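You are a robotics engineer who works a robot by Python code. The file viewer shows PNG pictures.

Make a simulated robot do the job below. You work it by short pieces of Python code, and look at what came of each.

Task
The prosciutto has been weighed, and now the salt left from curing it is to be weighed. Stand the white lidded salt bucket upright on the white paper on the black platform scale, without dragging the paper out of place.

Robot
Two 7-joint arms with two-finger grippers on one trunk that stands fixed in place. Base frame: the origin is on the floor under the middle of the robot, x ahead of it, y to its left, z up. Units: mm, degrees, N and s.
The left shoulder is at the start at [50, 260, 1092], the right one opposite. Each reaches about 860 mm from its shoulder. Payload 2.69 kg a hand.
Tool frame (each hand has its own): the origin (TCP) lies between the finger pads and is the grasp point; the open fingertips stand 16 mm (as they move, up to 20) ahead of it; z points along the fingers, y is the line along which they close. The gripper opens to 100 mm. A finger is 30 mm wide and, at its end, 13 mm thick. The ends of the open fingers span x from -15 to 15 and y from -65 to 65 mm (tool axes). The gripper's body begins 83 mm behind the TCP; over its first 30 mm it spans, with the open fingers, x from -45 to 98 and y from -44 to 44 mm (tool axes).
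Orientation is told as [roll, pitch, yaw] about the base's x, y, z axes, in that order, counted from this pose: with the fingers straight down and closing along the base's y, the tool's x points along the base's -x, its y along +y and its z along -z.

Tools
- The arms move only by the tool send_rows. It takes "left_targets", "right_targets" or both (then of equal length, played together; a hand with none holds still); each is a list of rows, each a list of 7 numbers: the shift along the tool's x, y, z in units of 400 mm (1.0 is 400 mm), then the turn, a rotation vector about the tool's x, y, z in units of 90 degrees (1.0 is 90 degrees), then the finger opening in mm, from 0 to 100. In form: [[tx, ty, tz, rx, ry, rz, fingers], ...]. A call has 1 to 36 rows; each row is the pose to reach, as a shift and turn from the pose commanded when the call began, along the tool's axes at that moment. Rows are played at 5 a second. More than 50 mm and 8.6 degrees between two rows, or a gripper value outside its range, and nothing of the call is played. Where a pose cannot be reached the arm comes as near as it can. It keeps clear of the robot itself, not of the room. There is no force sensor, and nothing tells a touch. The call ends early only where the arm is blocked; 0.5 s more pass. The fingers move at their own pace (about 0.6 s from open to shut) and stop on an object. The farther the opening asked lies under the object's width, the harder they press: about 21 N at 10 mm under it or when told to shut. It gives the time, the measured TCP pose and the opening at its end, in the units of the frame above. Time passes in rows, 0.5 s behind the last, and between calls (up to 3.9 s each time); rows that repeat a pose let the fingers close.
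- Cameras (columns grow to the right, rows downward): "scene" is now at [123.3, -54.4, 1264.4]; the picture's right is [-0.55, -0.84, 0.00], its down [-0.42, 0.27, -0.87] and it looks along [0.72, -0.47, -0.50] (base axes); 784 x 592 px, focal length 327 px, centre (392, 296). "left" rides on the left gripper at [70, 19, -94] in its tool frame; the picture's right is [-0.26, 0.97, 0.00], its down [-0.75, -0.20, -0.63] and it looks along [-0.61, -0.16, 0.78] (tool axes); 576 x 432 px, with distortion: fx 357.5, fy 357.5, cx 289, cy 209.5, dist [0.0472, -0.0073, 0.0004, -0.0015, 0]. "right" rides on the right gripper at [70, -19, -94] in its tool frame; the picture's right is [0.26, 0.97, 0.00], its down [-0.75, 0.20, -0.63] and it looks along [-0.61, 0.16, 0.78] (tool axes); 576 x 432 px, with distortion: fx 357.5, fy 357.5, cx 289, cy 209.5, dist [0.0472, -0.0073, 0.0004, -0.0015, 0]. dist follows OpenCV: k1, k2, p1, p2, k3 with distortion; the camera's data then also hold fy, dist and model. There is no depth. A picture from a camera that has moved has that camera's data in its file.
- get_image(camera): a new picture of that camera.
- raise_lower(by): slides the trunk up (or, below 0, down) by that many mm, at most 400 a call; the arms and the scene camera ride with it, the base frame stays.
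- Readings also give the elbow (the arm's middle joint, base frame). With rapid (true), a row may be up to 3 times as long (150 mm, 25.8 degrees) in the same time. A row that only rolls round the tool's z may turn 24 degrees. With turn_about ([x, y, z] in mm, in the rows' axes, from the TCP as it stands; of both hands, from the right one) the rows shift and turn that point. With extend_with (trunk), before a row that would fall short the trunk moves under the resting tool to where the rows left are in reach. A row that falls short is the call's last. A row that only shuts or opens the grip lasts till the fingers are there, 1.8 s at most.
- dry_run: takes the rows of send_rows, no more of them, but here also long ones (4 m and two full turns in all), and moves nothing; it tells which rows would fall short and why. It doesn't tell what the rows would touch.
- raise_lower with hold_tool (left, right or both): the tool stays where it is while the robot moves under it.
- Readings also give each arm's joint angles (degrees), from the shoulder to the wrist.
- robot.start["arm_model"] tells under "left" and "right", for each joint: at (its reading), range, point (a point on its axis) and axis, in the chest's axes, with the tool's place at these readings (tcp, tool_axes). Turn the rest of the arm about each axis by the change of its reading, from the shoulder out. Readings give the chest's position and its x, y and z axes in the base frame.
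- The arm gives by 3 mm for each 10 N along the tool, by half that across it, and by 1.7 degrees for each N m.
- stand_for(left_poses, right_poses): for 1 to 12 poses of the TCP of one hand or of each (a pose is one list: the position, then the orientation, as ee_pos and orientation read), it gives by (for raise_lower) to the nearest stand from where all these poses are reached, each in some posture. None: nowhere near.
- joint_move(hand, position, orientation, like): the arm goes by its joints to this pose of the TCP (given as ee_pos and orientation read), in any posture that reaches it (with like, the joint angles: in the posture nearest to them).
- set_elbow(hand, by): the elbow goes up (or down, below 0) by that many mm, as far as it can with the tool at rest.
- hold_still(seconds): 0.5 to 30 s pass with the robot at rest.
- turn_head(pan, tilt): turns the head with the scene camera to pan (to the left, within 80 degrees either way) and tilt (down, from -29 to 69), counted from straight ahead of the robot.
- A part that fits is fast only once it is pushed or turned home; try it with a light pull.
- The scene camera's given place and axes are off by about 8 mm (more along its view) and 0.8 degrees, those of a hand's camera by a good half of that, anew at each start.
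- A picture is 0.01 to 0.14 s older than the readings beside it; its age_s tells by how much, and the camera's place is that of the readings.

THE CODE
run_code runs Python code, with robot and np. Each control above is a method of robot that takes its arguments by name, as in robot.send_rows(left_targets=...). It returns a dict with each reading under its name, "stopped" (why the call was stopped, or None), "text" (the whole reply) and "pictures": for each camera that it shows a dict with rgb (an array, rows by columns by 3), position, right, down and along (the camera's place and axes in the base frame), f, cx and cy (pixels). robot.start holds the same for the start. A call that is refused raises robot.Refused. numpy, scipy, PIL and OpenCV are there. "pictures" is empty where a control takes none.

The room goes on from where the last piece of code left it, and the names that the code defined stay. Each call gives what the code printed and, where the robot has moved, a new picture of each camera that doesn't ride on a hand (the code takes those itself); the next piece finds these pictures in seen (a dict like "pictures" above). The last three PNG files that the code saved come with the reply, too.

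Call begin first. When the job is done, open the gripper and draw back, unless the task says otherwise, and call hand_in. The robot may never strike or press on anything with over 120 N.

Request:
begin()

```text
The code runs in /workdir/runs/start0.
clock: 0.0
left_ee_pos: [372.1, -49.3, 1309.2]
left_orientation: [0.0, -0.1, 0.0]
left_opening: 100.0
left_joint angles: [147.0, -7.9, -100.3, 46.0, -34.7, 115.2, -118.3]
left_elbow: [226.8, 195.3, 1363.4]
right_ee_pos: [269.8, -353.7, 1233.2]
right_orientation: [0.0, -0.1, 0.0]
right_opening: 100.1
right_joint angles: [9.0, 126.4, 35.4, 106.4, -37.5, 113.4, -142.6]
right_elbow: [36.1, -520.7, 1294.4]
trunk travel left (down, up): [-150.0, 173.0]
chest position: [-0.3, 0.1, 1091.7]
chest axes: [[1.0, -0.0002, 0.0], [0.0002, 1.0, 0.0], [0.0, 0.0, 1.0]]
head pan, tilt: [-33.1, 30.0]
at 0 s; pictures: scene
```

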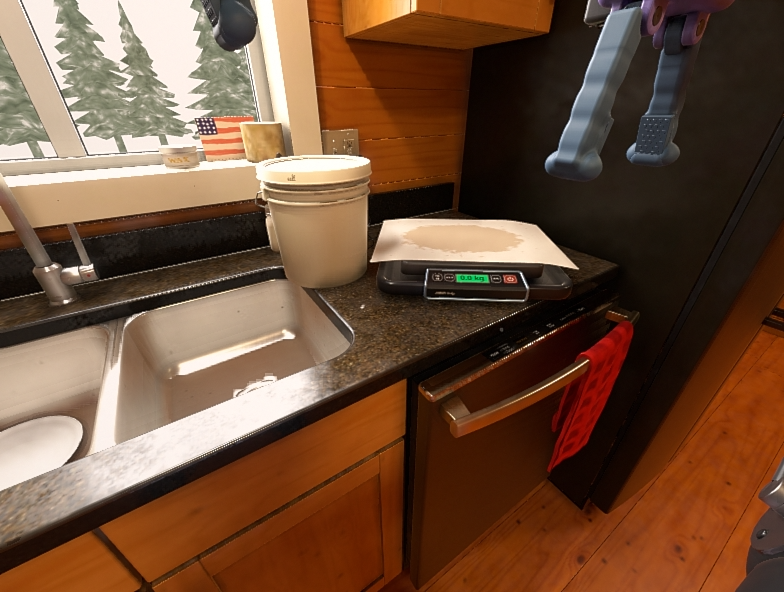

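```python
from PIL import Image
import cv2, json
print(robot.start.keys())
for k,v in robot.start.items():
    if k!='pictures': print(k, v)
def save(p,name,scale=1):
    im=Image.fromarray(p['rgb'])
    if scale!=1: im=im.resize((int(im.width*scale),int(im.height*scale)),Image.LANCZOS)
    im.save(name)
for c in ['left','right']:
    r=robot.get_image(camera=c)
    p=r['pictures'][c]
    print({k:v for k,v in p.items() if k!='rgb'})
    save(p,c+'.png')
p=robot.start['pictures']['scene']
print({k:v for k,v in p.items() if k!='rgb'})
Image.fromarray(p['rgb'][120:330,230:610]).resize((1520,840),Image.LANCZOS).save('crop.png')
```

```text
dict_keys(['stopped', 'text', 'clock', 'left_ee_pos', 'left_orientation', 'left_opening', 'left_joint angles', 'left_elbow', 'right_ee_pos', 'right_orientation', 'right_opening', 'right_joint angles', 'right_elbow', 'trunk travel left (down, up)', 'chest position', 'chest axes', 'head pan, tilt', 'pictures', 'arm_model'])
stopped None
text clock: 0.0
left_ee_pos: [372.1, -49.3, 1309.2]
left_orientation: [0.0, -0.1, 0.0]
left_opening: 100.0
left_joint angles: [147.0, -7.9, -100.3, 46.0, -34.7, 115.2, -118.3]
left_elbow: [226.8, 195.3, 1363.4]
right_ee_pos: [269.8, -353.7, 1233.2]
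right_orientation: [0.0, -0.1, 0.0]
right_opening: 100.1
right_joint angles: [9.0, 126.4, 35.4, 106.4, -37.5, 113.4, -142.6]
right_elbow: [36.1, -520.7, 1294.4]
trunk travel left (down, up): [-150.0, 173.0]
chest position: [-0.3, 0.1, 1091.7]
chest axes: [[1.0, -0.0002, 0.0], [0.0002, 1.0, 0.0], [0.0, 0.0, 1.0]]
head pan, tilt: [-33.1, 30.0]
clock 0.0
left_ee_pos [372.1, -49.3, 1309.2]
left_orientation [0.0, -0.1, 0.0]
left_opening 100.0
left_joint angles [147.0, -7.9, -100.3, 46.0, -34.7, 115.2, -118.3]
left_elbow [226.8, 195.3, 1363.4]
right_ee_pos [269.8, -353.7, 1233.2]
right_orientation [0.0, -0.1, 0.0]
right_opening 100.1
right_joint angles [9.0, 126.4, 35.4, 106.4, -37.5, 113.4, -142.6]
right_elbow [36.1, -520.7, 1294.4]
trunk travel left (down, up) [-150.0, 173.0]
chest position [-0.3, 0.1, 1091.7]
chest axes [[1.0, -0.0002, 0.0], [0.0002, 1.0, 0.0], [0.0, 0.0, 1.0]]
head pan, tilt [-33.1, 30.0]
arm_model {'left': {'at': [147.0, -7.89, -100.25, 46.0, -34.71, 115.16, -118.28], 'range': [[-66.0, 170.0], [-23.0, 147.0], [-147.0, 147.0], [2.0, 144.0], [-164.0, 164.0], [-115.0, 115.0], [-172.0, 172.0]], 'point': [[50.0, 191.4, 0.0], [50.0, 260.0, 0.0], [103.4, 246.4, 82.2], [229.6, 195.2, 269.9], [280.2, 125.2, 328.4], [373.6, -48.2, 421.0], [373.6, -48.2, 366.0]], 'axis': [[0.0, -1.0, 0.0], [-0.8386, 0.0, 0.5447], [-0.5395, 0.1374, -0.8307], [0.8386, 0.1763, -0.5155], [-0.4292, 0.7966, -0.4258], [0.8804, 0.4742, -0.0003], [0.0, 0.0007, 1.0]], 'slides': [False, False, False, False, False, False, False], 'tcp': [373.6, -48.3, 216.0], 'tool_axes': [[-1.0, -0.0006, 0.0], [-0.0006, 1.0, -0.0007], [0.0, -0.0007, -1.0]]}, 'right': {'at': [8.96, 126.39, 35.36, 106.45, -37.47, 113.4, -142.6], 'range': [[-66.0, 170.0], [-23.0, 147.0], [-147.0, 147.0], [2.0, 144.0], [-164.0, 164.0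], [-115.0, 115.0], [-172.0, 172.0]], 'point': [[50.0, -191.4, 0.0], [50.0, -260.0, 0.0], [40.9, -339.7, 58.0], [34.2, -518.8, 205.1], [111.2, -475.2, 260.4], [269.9, -354.0, 346.8], [269.9, -353.9, 291.8]], 'axis': [[0.0, -1.0, 0.0], [-0.9878, 0.0, -0.1558], [-0.0924, -0.805, 0.586], [-0.674, 0.4838, 0.5583], [0.7291, 0.5573, 0.3973], [-0.6072, 0.7945, 0.0], [0.0001, 0.0001, -1.0]], 'slides': [False, False, False, False, False, False, False], 'tcp': [269.9, -353.9, 141.8], 'tool_axes': [[-1.0, 0.0001, -0.0001], [0.0001, 1.0, 0.0001], [0.0001, 0.0001, -1.0]]}}
{'position': array([ 302.3,  -29.8, 1403.1]), 'right': array([ 0.255 ,  0.967 , -0.0018]), 'down': array([ 0.7502, -0.1967,  0.6313]), 'along': array([ 0.6101, -0.1623, -0.7755]), 'f': 357.5, 'cx': 289.0, 'cy': 209.5, 'fy': 357.5, 'dist': array([ 0.0472, -0.0073,  0.0004, -0.0015,  0.    ]), 'model': 'radial', 'age_s': 0.028}
{'position': array([ 199.9, -372.6, 1326.1]), 'right': array([-2.582e-01,  9.661e-01, -4.000e-04]), 'down': array([0.7503, 0.2008, 0.6299]), 'along': array([ 0.6086,  0.1624, -0.7767]), 'f': 357.5, 'cx': 289.0, 'cy': 209.5, 'fy': 357.5, 'dist': array([ 0.0472, -0.0073,  0.0004, -0.0015,  0.    ]), 'model': 'radial', 'age_s': 0.025}
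{'position': array([ 123.3,  -54.4, 1264.4]), 'right': array([-0.5466, -0.8374,  0.    ]), 'down': array([-0.4192,  0.2736, -0.8657]), 'along': array([ 0.7249, -0.4732, -0.5006]), 'f': 326.7, 'cx': 392.0, 'cy': 296.0, 'age_s': 0.046}
at 0 s; pictures: left.png, right.png, crop.png
```

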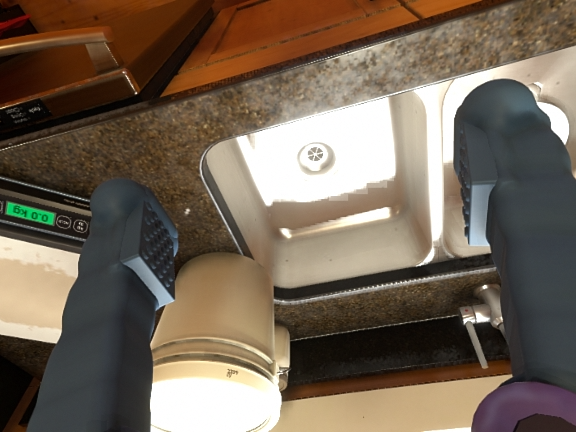

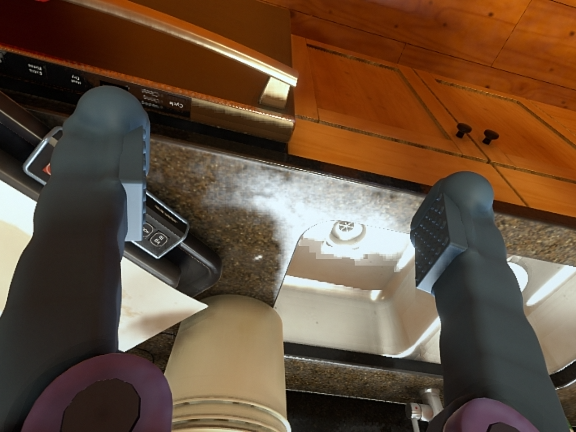

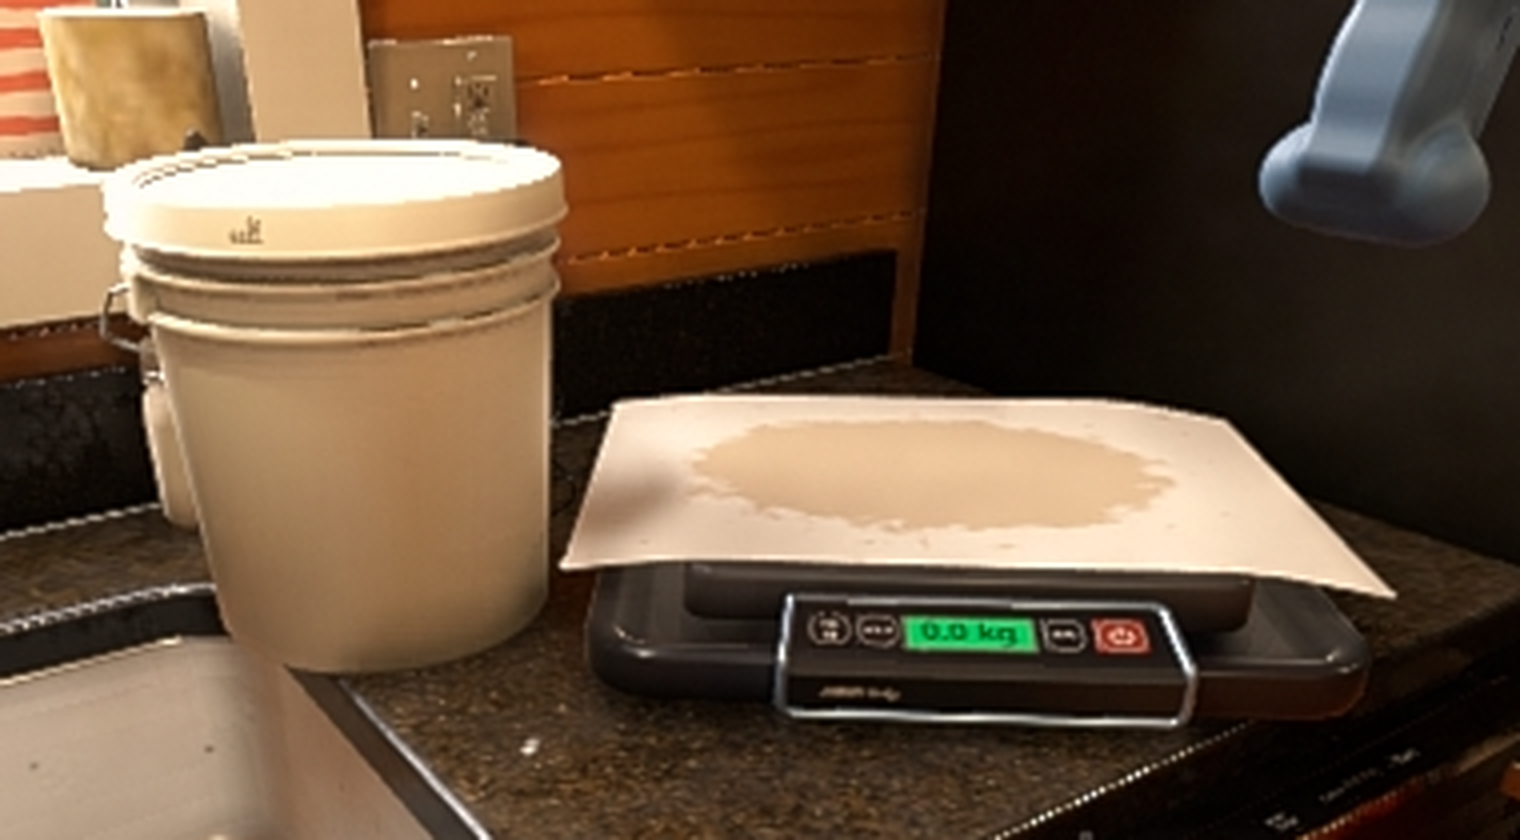

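```python
from scipy.spatial.transform import Rotation as Rot
def ray(p,u,v):
    if 'dist' in p:
        K=np.array([[p['f'],0,p['cx']],[0,p.get('fy',p['f']),p['cy']],[0,0,1]])
        x,y=cv2.undistortPoints(np.array([[[u,v]]],float),K,np.array(p['dist']))[0,0]
    else:
        x,y=(u-p['cx'])/p['f'],(v-p['cy'])/p['f']
    d=p['along']+x*p['right']+y*p['down']
    return np.array(p['position']),d/np.linalg.norm(d)
def onz(p,u,v,z):
    o,d=ray(p,u,v); return o+d*(z-o[2])/d[2]
def tri(*obs):
    A=np.zeros((3,3));b=np.zeros(3);rs=[]
    for p,u,v in obs:
        o,d=ray(p,u,v);M=np.eye(3)-np.outer(d,d);A+=M;b+=M@o;rs.append((o,M))
    X=np.linalg.solve(A,b)
    return X.round(1),[round(float(np.linalg.norm(M@(X-o))),1) for o,M in rs]
def proj(p,X):
    X=np.atleast_2d(X)-p['position']
    C=np.stack([X@p['right'],X@p['down'],X@p['along']],1)
    K=np.array([[p['f'],0,p['cx']],[0,p.get('fy',p['f']),p['cy']],[0,0,1]])
    return cv2.projectPoints(C,np.zeros(3),np.zeros(3),K,np.array(p.get('dist',np.zeros(5)),float))[0][:,0]
S0=robot.start['pictures']['scene']
L0=robot.get_image(camera='left')['pictures']['left']
R0=robot.get_image(camera='right')['pictures']['right']
print('speck',tri((S0,362.3,306.3),(L0,187,211),(R0,258,257)))
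print('paper corner',tri((S0,370,262),(R0,208,306)))
print('salt',tri((S0,292,178),(L0,231,374)))
save(L0,'left.png',2);save(R0,'right.png',2)
```

```text
speck (array([ 642.8, -311.9,  907.9]), [6.8, 5.9, 3.4])
paper corner (array([ 703.2, -373.8,  971.1]), [2.2, 2.2])
salt (array([ 789.6, -251.7, 1143. ]), [4.4, 4.4])
at 0 s; pictures: left.png, right.png
```

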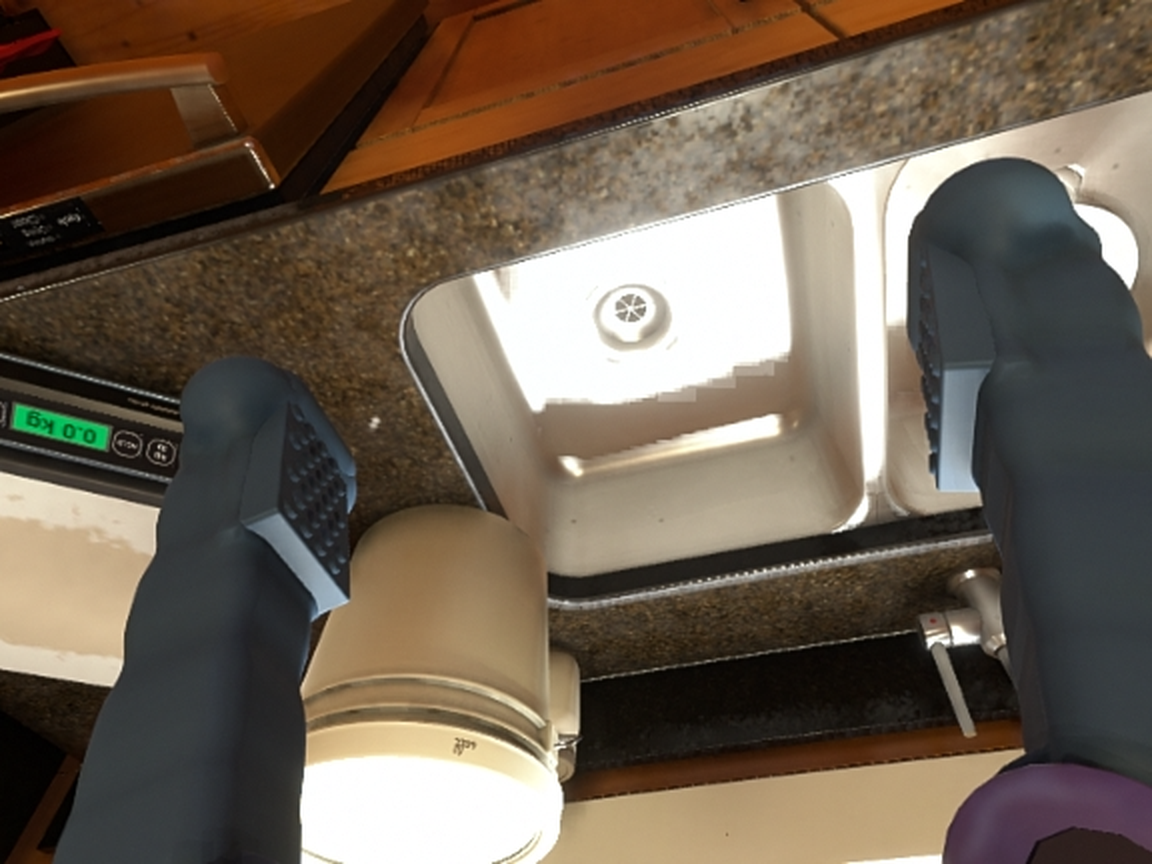

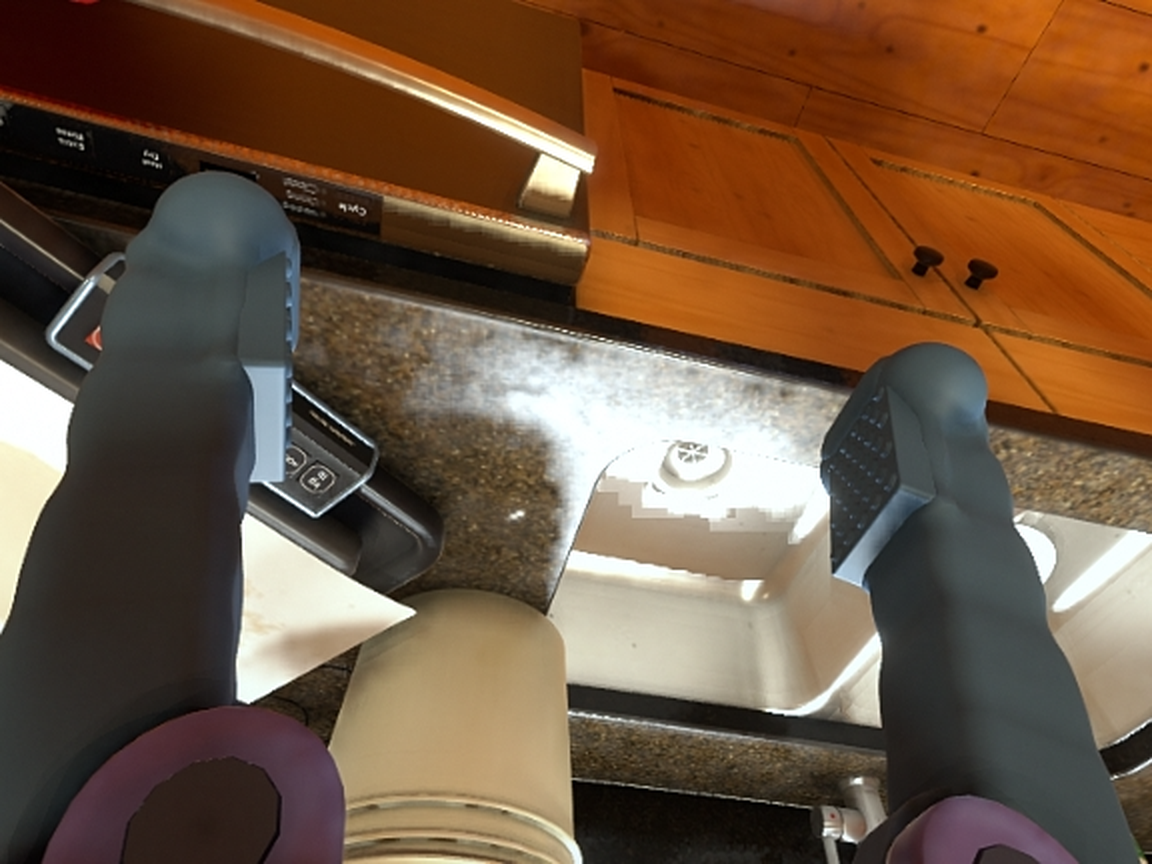

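```python
for n,(u,v) in dict(b1=(287,277),b2=(320,288),b3=(366,272),sc1=(380,293),sc2=(570,297),edge1=(0,550),edge2=(622,268),back=(455,210),back2=(200,258)).items():
    print(n,onz(S0,u,v,910).round())
for n,(u,v) in dict(p1=(370,262),p2=(579,269),p3=(537,225),p4=(384,221),pc=(464,238)).items():
    print(n,onz(S0,u,v,972).round())
for z in (1130,1150,1170):
  print(z,[onz(S0,u,v,z).round() for u,v in [(256,165),(371,161),(315,172),(320,155)]])
r=robot.turn_head(pan=-22,tilt=12)
print(r['text'])
```

```text
b1 [ 851. -228.  910.]
b2 [ 756. -273.  910.]
b3 [ 771. -400.  910.]
sc1 [ 662. -374.  910.]
sc2 [ 423. -708.  910.]
edge1 [442. 170. 910.]
edge2 [ 436. -957.  910.]
back [1072. -973.  910.]
back2 [1094.  -66.  910.]
p1 [ 697. -372.  972.]
p2 [ 428. -719.  972.]
p3 [ 660. -901.  972.]
p4 [ 932. -554.  972.]
pc [ 695. -650.  972.]
1130 [array([1105., -260., 1130.]), array([1001., -555., 1130.]), array([ 915., -351., 1130.]), array([1210., -485., 1130.])]
1150 [array([ 959., -229., 1150.]), array([ 871., -481., 1150.]), array([ 797., -307., 1150.]), array([1048., -421., 1150.])]
1170 [array([ 813., -199., 1170.]), array([ 740., -406., 1170.]), array([ 679., -263., 1170.]), array([ 886., -357., 1170.])]
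clock: 1.2
left_ee_pos: [372.1, -49.2, 1309.2]
left_orientation: [0.0, -0.1, 0.0]
left_opening: 100.0
left_joint angles: [147.0, -7.9, -100.3, 46.0, -34.7, 115.2, -118.3]
left_elbow: [226.8, 195.3, 1363.4]
right_ee_pos: [269.9, -353.6, 1233.2]
right_orientation: [0.0, -0.1, 0.0]
right_opening: 100.1
right_joint angles: [9.0, 126.4, 35.4, 106.4, -37.5, 113.4, -142.6]
right_elbow: [36.1, -520.7, 1294.4]
trunk travel left (down, up): [-150.0, 173.0]
chest position: [-0.3, 0.1, 1091.7]
chest axes: [[1.0, 0.0, 0.0], [0.0, 1.0, 0.0], [0.0, 0.0, 1.0]]
head pan, tilt: [-22.1, 12.0]
at 1 s; pictures: scene
```

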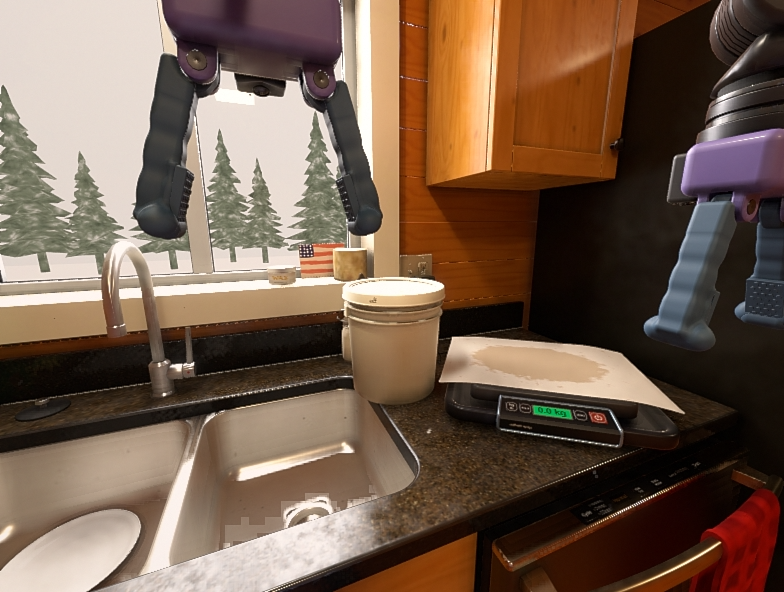

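```python
S1=seen['scene']
r=robot.raise_lower(by=165)
print(r['text'])
S2=robot.get_image(camera='scene')['pictures']['scene']
def crop(p,box,name,s=4):
    x0,y0,x1,y1=box
    Image.fromarray(p['rgb'][y0:y1,x0:x1]).resize((int((x1-x0)*s),int((y1-y0)*s)),Image.LANCZOS).save(name)
crop(S1,(320,250,480,420),'c1.png',6)
crop(S2,(320,300,480,470),'c2.png',6)
```

```text
clock: 3.8
left_ee_pos: [373.6, -47.6, 1472.7]
left_orientation: [-0.1, -0.1, 0.0]
left_opening: 100.0
left_joint angles: [146.9, -7.9, -100.0, 46.0, -34.8, 115.2, -118.2]
left_elbow: [231.0, 194.9, 1527.5]
right_ee_pos: [270.0, -354.7, 1399.5]
right_orientation: [0.0, -0.1, 0.0]
right_opening: 100.1
right_joint angles: [9.0, 126.4, 35.4, 106.4, -37.4, 113.5, -142.6]
right_elbow: [35.2, -519.0, 1464.6]
trunk travel left (down, up): [-315.0, 8.0]
chest position: [1.0, 0.7, 1256.9]
chest axes: [[1.0, 0.0, -0.0001], [0.0, 1.0, 0.0001], [0.0001, -0.0001, 1.0]]
head pan, tilt: [-22.1, 12.0]
at 4 s; pictures: scene, c1.png, c2.png
```

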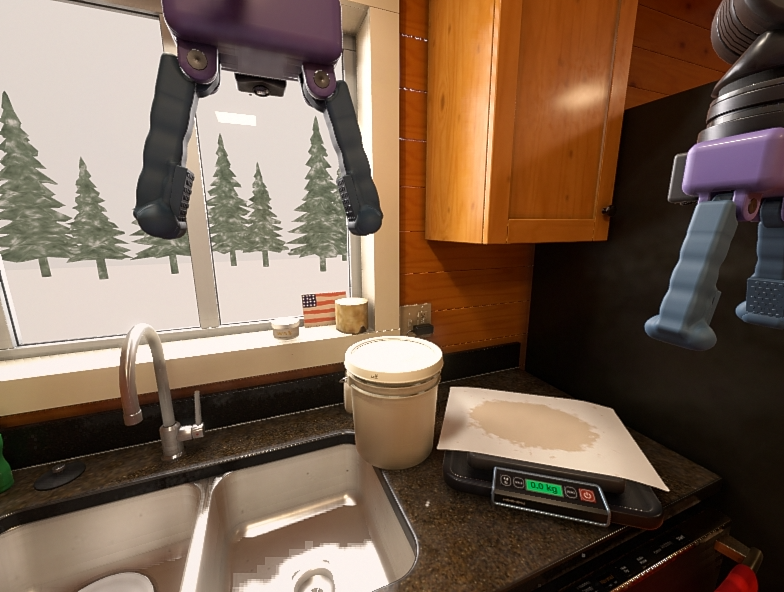

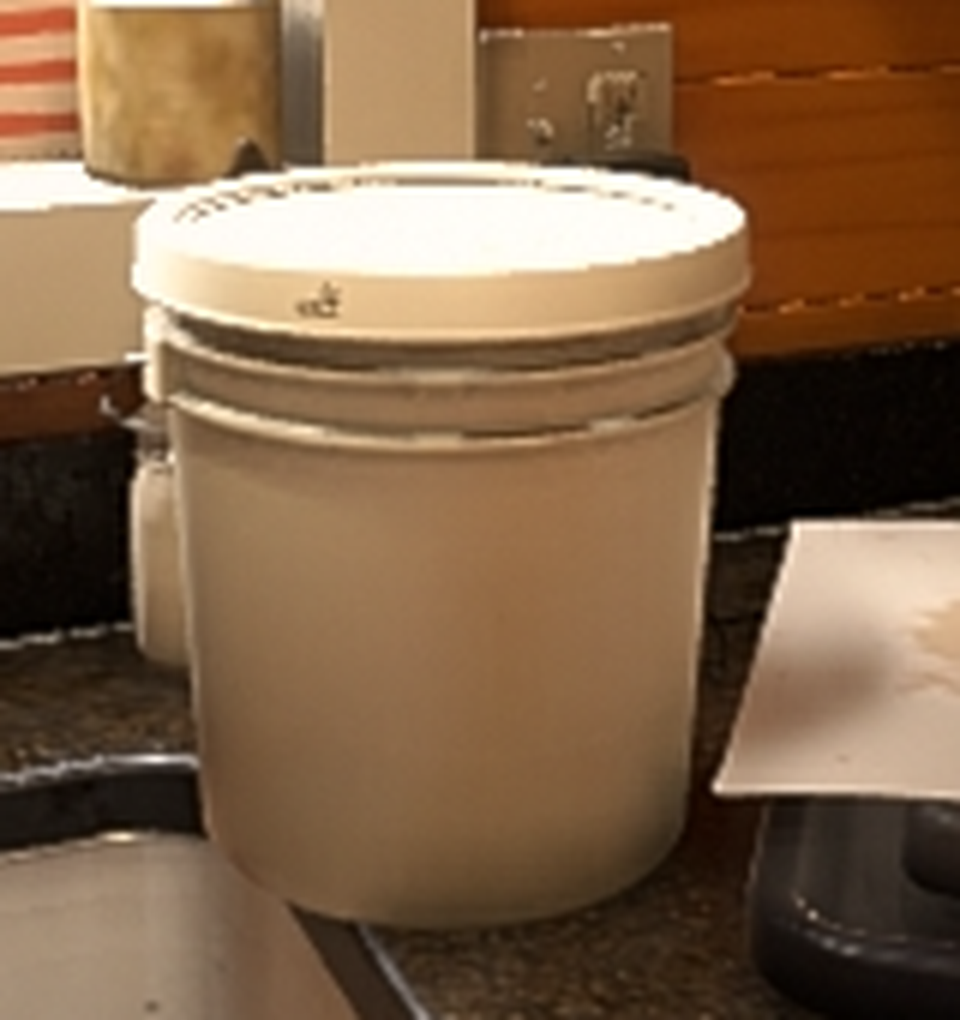

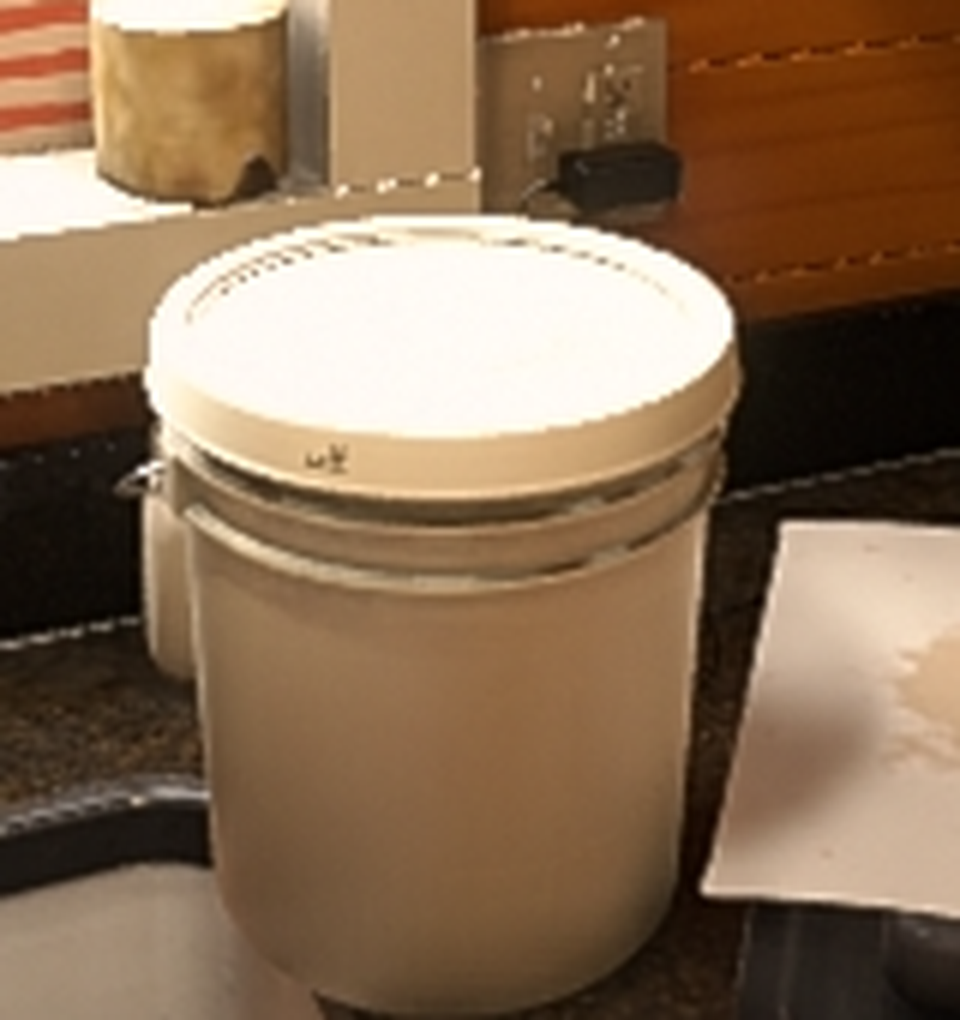

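```python
def c1(x,y): return (S1,320+x/6-0.42,250+y/6-0.42)
def c2(x,y): return (S2,320+x/6-0.42,300+y/6-0.42)
print('salt',tri(c1(322,303),c2(327,460)))
print('paper c',tri(c1(715,792),c2(702,891)))
print('paper c4',tri(c1(792,523),c2(782,523)))
print('paper c2',tri((S1,685,413),(S2,669,490)))
print('paper c3',tri((S1,621,352),(S2,613,408)))
print('speck',tri((S1,429,431),(S2,427,504)))
print('bail',tri(c1(103,403),c2(118,490)))
print('bottle',tri(c1(145,655),c2(155,668)))
print('cab front left',tri((S1,487,173),(S2,484,243)))
print('cab back left',tri((S1,427,185),(S2,426,238)))
print('cab front right',tri((S1,615,179),(S2,607,240)))
print('faucet top',tri((S1,122,240),(S2,141,324)))
print('faucet spout',tri((S1,117,335),(S2,133,423)))
print('faucet lever',tri((S1,188,327),(S2,197,391)))
print('candle',tri((S1,350,249),(S2,351,300)))
print('plug',tri(c1(690,165),c2(680,150)))
```

```text
salt (array([ 740.2, -243.4, 1152.4]), [0.1, 0.1])
paper c (array([ 706. , -379.8,  966.2]), [0.1, 0.1])
paper c4 (array([ 939.3, -559.5,  970.1]), [0.4, 0.4])
paper c2 (array([ 433.5, -735.2,  964.2]), [0.1, 0.1])
paper c3 (array([ 666.4, -913.3,  968.9]), [0.7, 0.7])
speck (array([ 623.2, -312.3,  915.8]), [0.1, 0.1])
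bail (array([ 871.5, -197.1, 1088.6]), [0.1, 0.1])
bottle (array([ 996.5, -239.4,  927.6]), [0.1, 0.1])
cab front left (array([ 809.3, -556.3, 1420.3]), [1.1, 1.1])
cab back left (array([1092.4, -545.6, 1423.6]), [0.1, 0.1])
cab front right (array([ 776.3, -954.9, 1422.8]), [0.2, 0.2])
faucet top (array([ 895.6,  191.3, 1271.9]), [3.6, 3.6])
faucet spout (array([ 792.6,  192.2, 1118.5]), [0.1, 0.1])
faucet lever (array([ 998.6,  128.8, 1065. ]), [0.3, 0.3])
candle (array([1144. , -304.7, 1226.9]), [0.6, 0.6])
plug (array([1077. , -572.1, 1132. ]), [0.7, 0.7])
at 4 s; pictures: none, as the robot has not moved
```

```python
R0m=np.diag([-1.,1,-1])
def rpy2R(o): return Rot.from_euler('xyz',o,degrees=True).as_matrix()@R0m
def R2rpy(R): return Rot.from_matrix(R@R0m.T).as_euler('xyz',degrees=True)
def frame(h,d,roll=0):
    h,d=np.radians([h,d])
    z=np.array([np.cos(d)*np.cos(h),np.cos(d)*np.sin(h),-np.sin(d)])
    x=np.array([np.sin(d)*np.cos(h),np.sin(d)*np.sin(h),np.cos(d)])
    R=np.stack([x,np.cross(z,x),z],1)
    return R@Rot.from_euler('z',roll,degrees=True).as_matrix()
ST={'last':r}
CMD={}
def sync(r,hands=('left','right')):
    ST['last']=r
    for h in hands:
        op=CMD[h][2] if h in CMD else 100
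        CMD[h]=[np.array(r[h+'_ee_pos'],float),rpy2R(r[h+'_orientation']),op]
sync(r)
def show(r,hands=('right',)):
    print('t',r['clock'],'stopped',r['stopped'],'chest z',r['chest position'][2])
    for h in hands: print(h,r[h+'_ee_pos'],r[h+'_orientation'],'open',r[h+'_opening'],'q',r[h+'_joint angles'],'elb',r[h+'_elbow'])
def interp(h,wps,step=40,astep=7):
    p,R,o=CMD[h];out=[]
    for w in wps:
        p1=p if w[0] is None else np.array(w[0],float);R1=R if w[1] is None else w[1];o1=o if len(w)<3 or w[2] is None else w[2]
        rv=Rot.from_matrix(R.T@R1).as_rotvec()
        n=max(1,int(np.ceil(max(np.linalg.norm(p1-p)/step,np.degrees(np.linalg.norm(rv))/astep))))
        for i in range(1,n+1):
            out.append((p+(p1-p)*i/n,R@Rot.from_rotvec(rv*i/n).as_matrix(),o+(o1-o)*i/n))
        p,R,o=p1,R1,o1
    return out
def torows(h,poses):
    p,R,_=CMD[h]
    return [[float(x) for x in list(R.T@(q-p)/400)+list(Rot.from_matrix(R.T@Q).as_rotvec()/(np.pi/2))+[o]] for q,Q,o in poses]
def play(h,poses,**kw):
    for i in range(0,len(poses),36):
        ch=poses[i:i+36]
        r=robot.send_rows(**{h+'_targets':torows(h,ch)},**kw)
        ST['last']=r
        CMD[h]=list(ch[-1])
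        if r['stopped']:
            print('STOPPED',r['text']);sync(r,(h,));return r
    show(r,(h,));print('  err',(np.array(r[h+'_ee_pos'])-CMD[h][0]).round(1),np.degrees(Rot.from_matrix(rpy2R(r[h+'_orientation'])@CMD[h][1].T).as_rotvec()).round(1))
    return r
def go(h,*wps,step=40,astep=7,**kw): return play(h,interp(h,wps,step,astep),**kw)
def dry(h,*wps,step=40,astep=7):
    ps=interp(h,wps,step,astep)
    if len(ps)>36: ps=[ps[int(round(i))] for i in np.linspace(0,len(ps)-1,36)]
    return robot.dry_run(**{h+'_targets':torows(h,ps)})['text']
def pic(c,name=None,s=2):
    p=robot.get_image(camera=c)['pictures'][c]
    if name: save(p,name,s)
    return p
AM=robot.start['arm_model']
def fk(h,q,chest=(0,0,0),pts=False):
    m=AM[h];R=np.eye(3);t=np.zeros(3);P=[]
    for i in range(7):
        a=np.array(m['axis'][i]);a=a/np.linalg.norm(a);p=np.array(m['point'][i])
        P.append(R@p+t+chest)
        Ri=Rot.from_rotvec(a*np.radians(q[i]-m['at'][i])).as_matrix()
        t=t+R@(p-Ri@p);R=R@Ri
    out=(R@np.array(m['tcp'])+t+chest,R@np.array(m['tool_axes']).T)
    return out+(np.array(P),) if pts else out
from scipy.optimize import least_squares
def ik(h,p,R,cz,q0,w=0.02):
    rg=np.array(AM[h]['range']);q0=np.clip(np.array(q0,float),rg[:,0]+1,rg[:,1]-1)
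    def f(q):
        a,B=fk(h,q,np.array([0,0,cz]))
        return np.r_[a-p,np.degrees(Rot.from_matrix(B@R.T).as_rotvec())*3,w*(q-q0)]
    s=least_squares(f,q0,bounds=(rg[:,0],rg[:,1]))
    return s.x.round(1),round(float(np.linalg.norm(s.fun[:6])),1)
print(fk('right',r['right_joint angles'],np.array(r['chest position'])))
for q4 in (2,10,20,30,40):
    _,_,P=fk('right',[0,0,0,q4,0,0,0],pts=True);print(q4,P[3].round(),P[5].round(),np.linalg.norm(P[5]-P[1]).round())
print(fk('right',[0,0,0,0,0,0,0]))
print(ik('right',np.array([760,-330,1370]),frame(0,20),1257,[60,30,0,60,0,0,0]))
print(ik('left',np.array([760,-60,1330]),frame(-55,15),1257,[60,30,0,60,0,0,0]))
```

```text
(array([ 270.43989326, -353.19473069, 1399.19548088]), array([[-9.99999930e-01, -2.81623259e-04, -2.85085561e-04],
       [-2.81713585e-04,  9.99999931e-01,  2.81779093e-04],
       [ 2.84996180e-04,  2.81849380e-04, -9.99999930e-01]]))
2 [  70. -260. -330.] [  61. -260. -650.] 651.0
10 [  70. -260. -330.] [ 106. -260. -649.] 651.0
20 [  70. -260. -330.] [ 161. -260. -637.] 647.0
30 [  70. -260. -330.] [ 213. -260. -617.] 638.0
40 [  70. -260. -330.] [ 260. -260. -588.] 624.0
(array([  50.06404741, -260.03757872, -854.97592226]), array([[-1.00000000e+00, -5.15131993e-05,  1.04415683e-04],
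       [-5.15189705e-05,  1.00000001e+00,  4.05075603e-05],
       [-1.04427770e-04,  4.04921817e-05, -1.00000000e+00]]))
(array([  90.8,   37.6,  -56.1,   70.7, -134.7,   59.7,   29.1]), 0.0)
(array([ 96.2,   2.6, -71.6,  36.6, -65.9,  37.6, -35.4]), 0.0)
at 4 s; pictures: none, as the robot has not moved
```

```python
rng=np.random.default_rng(0)
def iks(h,p,R,cz,n=25):
    rg=np.array(AM[h]['range']);out=[]
    for i in range(n):
        q,e=ik(h,np.array(p,float),R,cz,rng.uniform(rg[:,0],rg[:,1]),0.003)
        if e<1.5:
            P=fk(h,q,np.array([0,0,cz]),True)[2]
            out.append((round(float(np.min(np.minimum(q-rg[:,0],rg[:,1]-q)))),q.round().tolist(),P[3].round().tolist()))
    return sorted(out,reverse=True)
for x in iks('right',[600,-340,1400],frame(0,25),1257): print(x)
print(dry('right',([600,-340,1400],frame(0,25))))
```

```text
(41, [127.0, 61.0, -96.0, 103.0, -112.0, 64.0, 48.0], [194.0, -538.0, 1363.0])
(24, [-42.0, 120.0, 70.0, 102.0, -108.0, 59.0, 50.0], [179.0, -535.0, 1388.0])
(21, [-26.0, 126.0, 47.0, 102.0, 78.0, -48.0, -126.0], [152.0, -517.0, 1438.0])
(19, [76.0, 40.0, -22.0, 103.0, -139.0, 96.0, 25.0], [306.0, -464.0, 1211.0])
(18, [-22.0, 129.0, 41.0, 103.0, -100.0, 44.0, 54.0], [144.0, -509.0, 1453.0])
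(5, [74.0, -4.0, 18.0, 102.0, -7.0, -110.0, 161.0], [372.0, -240.0, 1185.0])
(1, [83.0, -22.0, 36.0, 103.0, 151.0, 104.0, -39.0], [360.0, -148.0, 1235.0])
(0, [163.0, 47.0, -147.0, 102.0, -97.0, 39.0, 56.0], [133.0, -494.0, 1475.0])
(0, [160.0, -23.0, 142.0, 102.0, 97.0, 40.0, -80.0], [168.0, -142.0, 1543.0])
(0, [84.0, -23.0, 38.0, 103.0, 150.0, 103.0, -40.0], [358.0, -142.0, 1241.0])
(0, [84.0, -23.0, 38.0, 102.0, -30.0, -103.0, 140.0], [358.0, -142.0, 1241.0])
(0, [71.0, 21.0, -4.0, 102.0, 22.0, -106.0, -172.0], [348.0, -376.0, 1175.0])
(0, [71.0, 15.0, 1.0, 103.0, -164.0, 108.0, 2.0], [357.0, -348.0, 1171.0])
(0, [-9.0, 147.0, 15.0, 103.0, -85.0, 23.0, 56.0], [111.0, -435.0, 1530.0])
right hand would fall short: row 6, 7, 8, 9, 10, 11, 12, 13, 14, 15, 16, 17, 18, 19, 20, 21, 22, 23, 24, 25, 26 (row 6: joint 6, 7 at its end (1 is at the shoulder); short by 7.0 mm and 4.0 degrees; another posture of the arm reaches the last pose; with extend_with the robot looks for a place from which the rows are in reach)
at 4 s; pictures: scene
```

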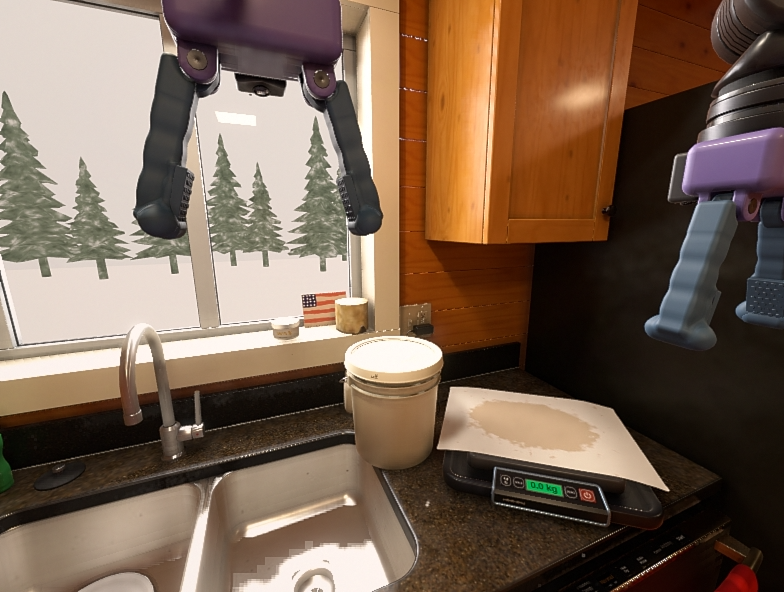

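```python
def jm(h,p,R,like=None):
    kw=dict(hand=h,position=[float(x) for x in p],orientation=[float(x) for x in R2rpy(R)])
    if like is not None: kw['like']=[float(x) for x in like]
    r=robot.joint_move(**kw);sync(r,(h,));show(r,(h,));return r
for x in iks('left',[560,200,1400],frame(-30,20),1257,15): print(x)
q,e=ik('left',np.array([560,200,1400]),frame(-30,20),1257,[100,30,-60,90,-100,60,0]);print(q,e)
r=jm('left',[560,200,1400],frame(-30,20),q)
```

```text
(34, [118.0, 59.0, -86.0, 110.0, -99.0, 48.0, 34.0], [214.0, 532.0, 1348.0])
(34, [76.0, 40.0, -28.0, 110.0, -117.0, 80.0, 22.0], [304.0, 467.0, 1214.0])
(24, [-42.0, 122.0, 70.0, 110.0, -93.0, 38.0, 35.0], [185.0, 528.0, 1395.0])
(20, [-28.0, 127.0, 52.0, 110.0, -87.0, 29.0, 35.0], [161.0, 514.0, 1437.0])
(12, [68.0, 14.0, -4.0, 110.0, -137.0, 103.0, 5.0], [355.0, 336.0, 1154.0])
(10, [-56.0, 121.0, 87.0, 110.0, -97.0, 45.0, 34.0], [206.0, 532.0, 1362.0])
(0, [70.0, -8.0, 12.0, 110.0, 21.0, -115.0, 165.0], [363.0, 218.0, 1161.0])
[  94.1   54.1  -55.   110.  -106.6   62.6   29.7] 0.0
t 7.2 stopped None chest z 1257.2
left [560.3, 200.0, 1399.9] [0.2, 70.1, 150.2] open 100.0 q [161.4, 46.9, -141.8, 110.0, -78.2, 19.5, 32.4] elb [137.7, 495.6, 1473.7]
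at 7 s; pictures: scene
```

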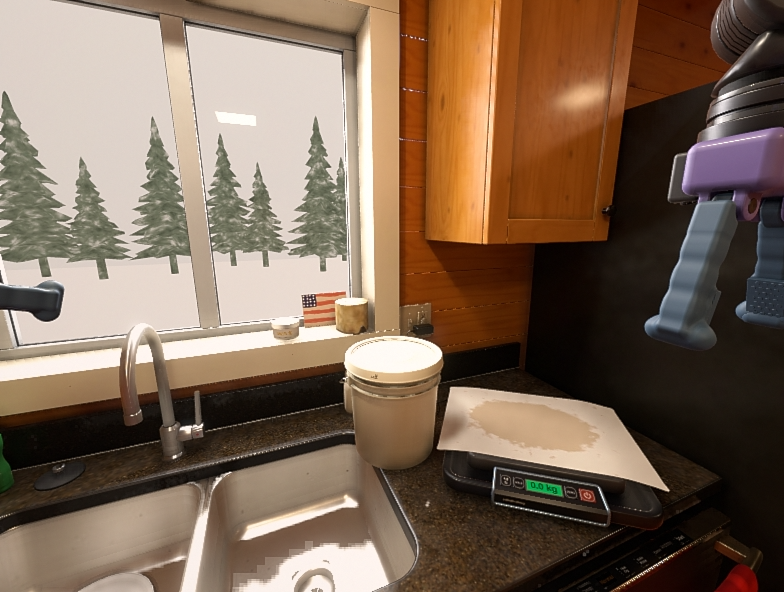

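```python
q,e=ik('right',np.array([560,-360,1400]),frame(0,15),1257,[90,45,-45,100,-125,75,35]);print(q,e)
r=jm('right',[560,-360,1400],frame(0,15),q)
R1=pic('right','right.png');L1=pic('left','left.png')
```

```text
[  82.2   64.6  -41.9  115.3 -128.6   74.    42.1] 0.0
t 12.0 stopped None chest z 1257.5
right [561.2, -361.1, 1399.1] [0.1, 75.2, -179.9] open 100.1 q [-1.8, 131.5, 15.8, 115.4, -119.9, 29.6, 78.4] elb [75.5, -504.8, 1480.2]
at 12 s; pictures: scene, right.png, left.png
```

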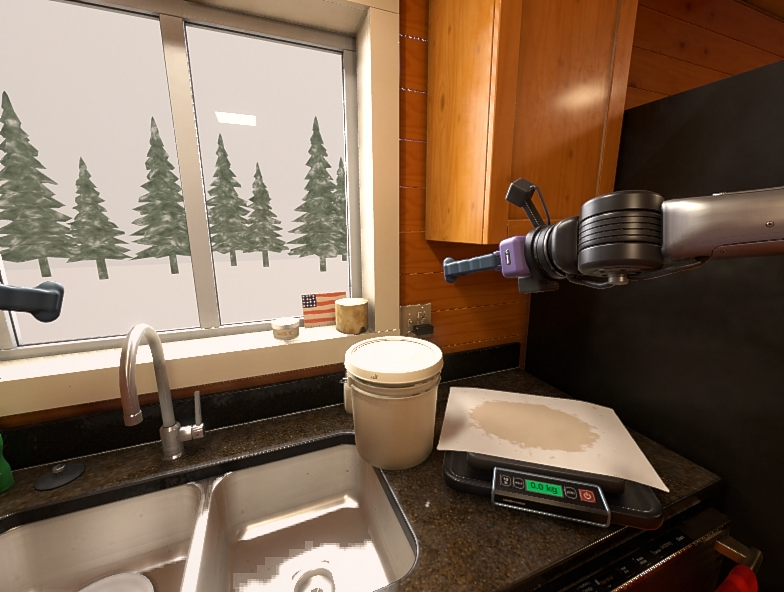

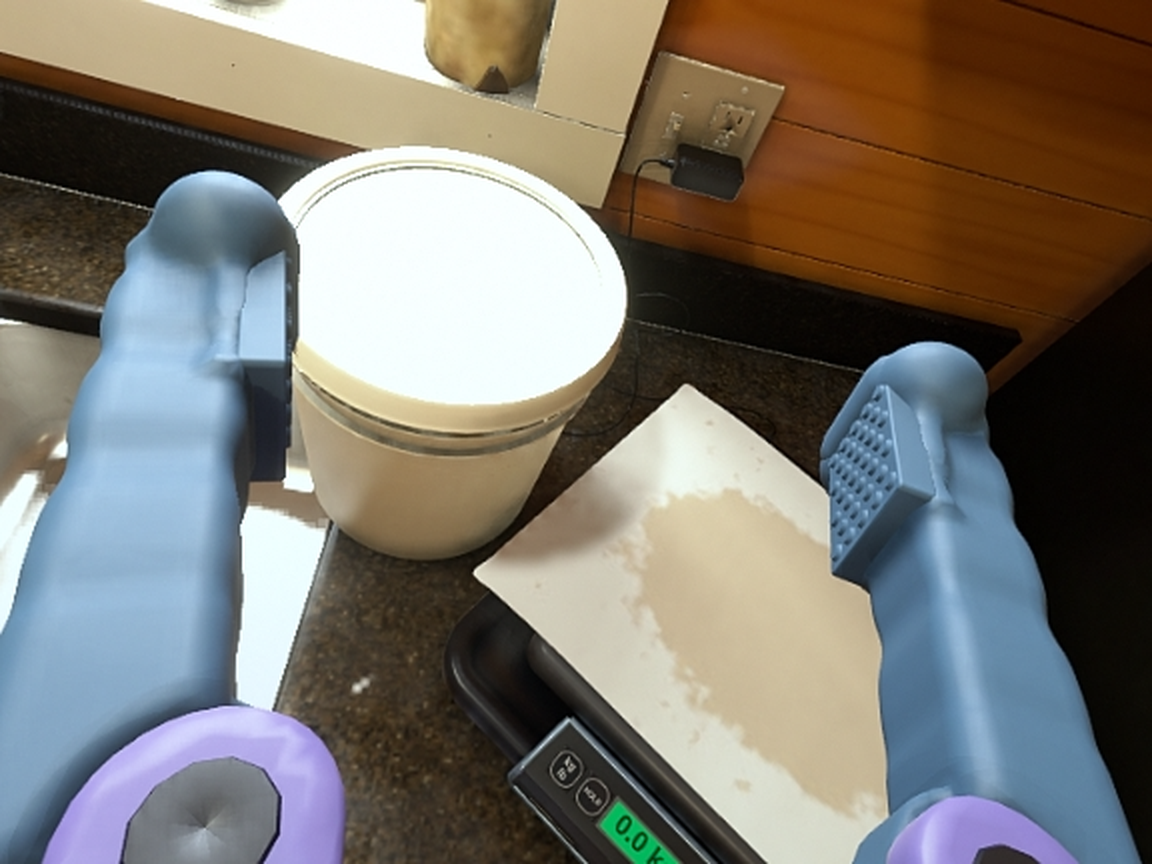

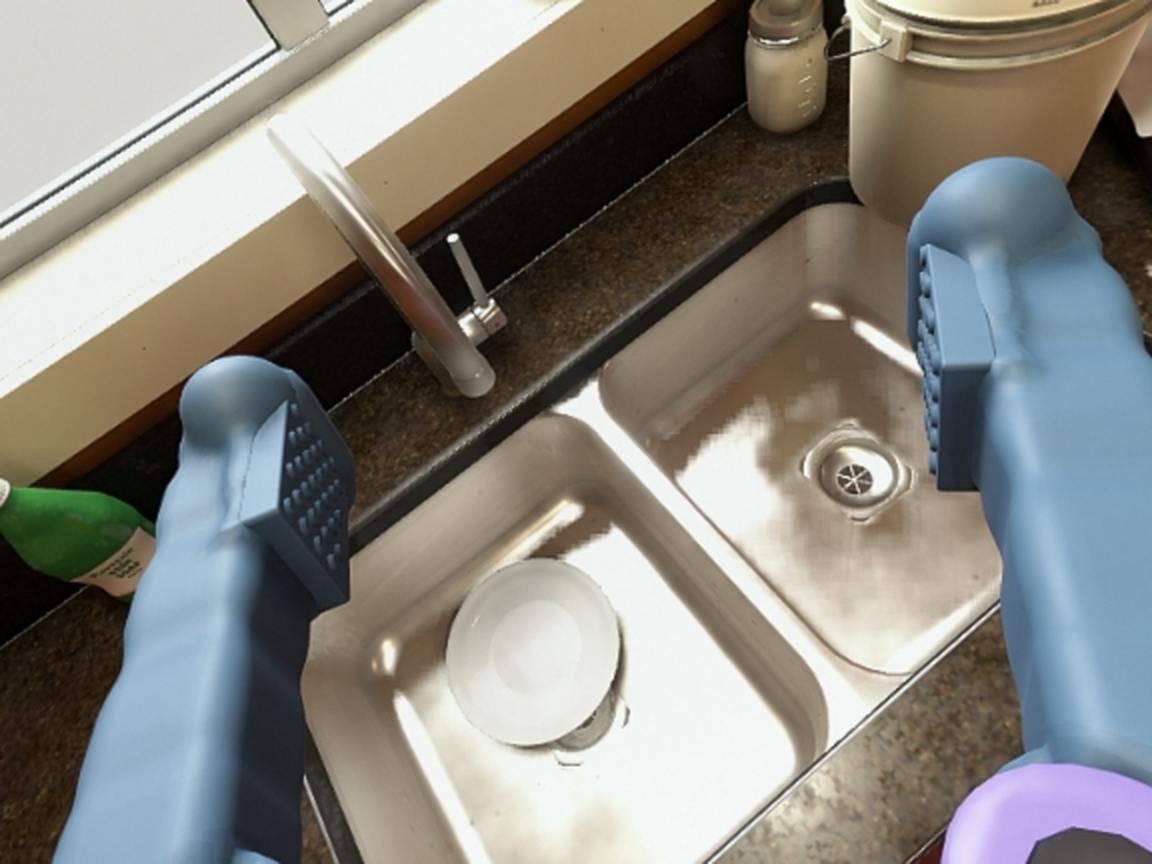

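```python
print(dry('left',([740,-20,1350],frame(-55,3))))
r=go('left',([740,-20,1350],frame(-55,3)))
L2=pic('left','left.png')
```

```text
every row is in reach
t 14.1 stopped None chest z 1256.3
left [739.9, -19.3, 1348.8] [0.5, 86.9, 125.3] open 100.0 q [91.7, 15.1, -71.8, 55.7, -59.5, 24.9, -38.0] elb [373.8, 325.7, 1274.5]
  err [-0.1  0.7 -1.2] [ 0.1  0.1 -0.2]
at 14 s; pictures: scene, left.png
```

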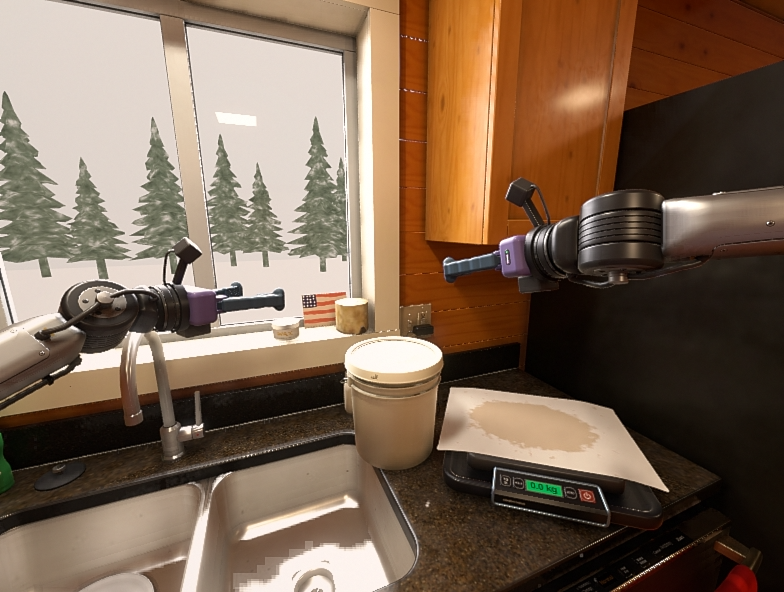

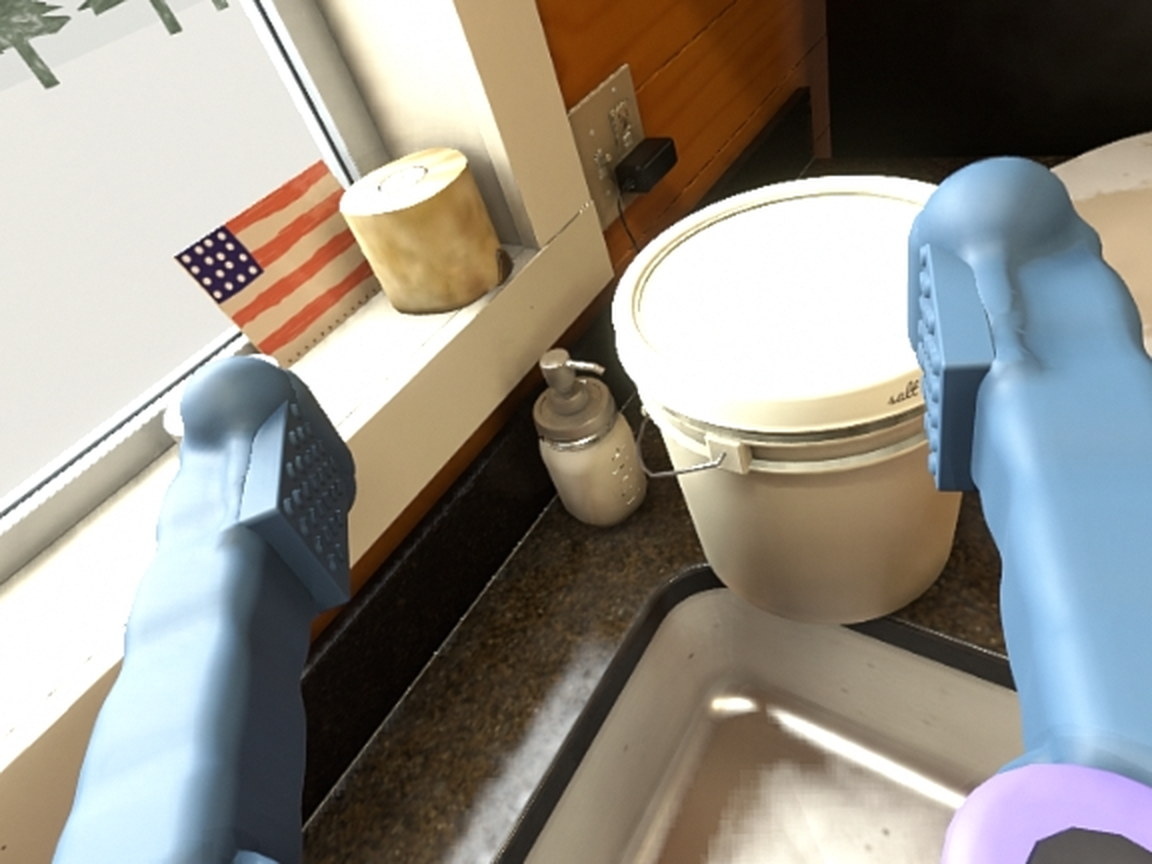

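```python
print(dry('left',([775,-60,1260],frame(-52,0))))
r=go('left',([775,-60,1260],frame(-52,0)))
L3=pic('left','left.png')
print(dry('right',([820,-350,1370],frame(0,25))))
r=go('right',([820,-350,1370],frame(0,25)))
R2=pic('right','right.png')
```

```text
every row is in reach
t 15.2 stopped None chest z 1256.3
left [772.3, -60.0, 1258.8] [-37.9, 89.8, 89.9] open 100.0 q [79.9, 4.4, -62.0, 44.2, -58.3, 20.6, -57.2] elb [374.0, 267.7, 1206.9]
  err [-2.7  0.  -1.2] [ 0.2  0.  -0.2]
right hand would fall short: row 7 (row 7: joint 1, 2 at its end (1 is at the shoulder); short by 20.0 mm and 1.0 degrees; another posture of the arm reaches the last pose; with extend_with the robot looks for a place from which the rows are in reach)
t 17.1 stopped None chest z 1255.8
right [800.3, -348.6, 1371.8] [-0.2, 65.3, 179.8] open 100.1 q [-66.0, 147.0, 79.5, 50.5, -99.6, 43.1, 25.1] elb [312.2, -424.0, 1371.0]
  err [-19.7   1.4   1.8] [ 0.1 -0.3 -0. ]
at 17 s; pictures: scene, left.png, right.png
```

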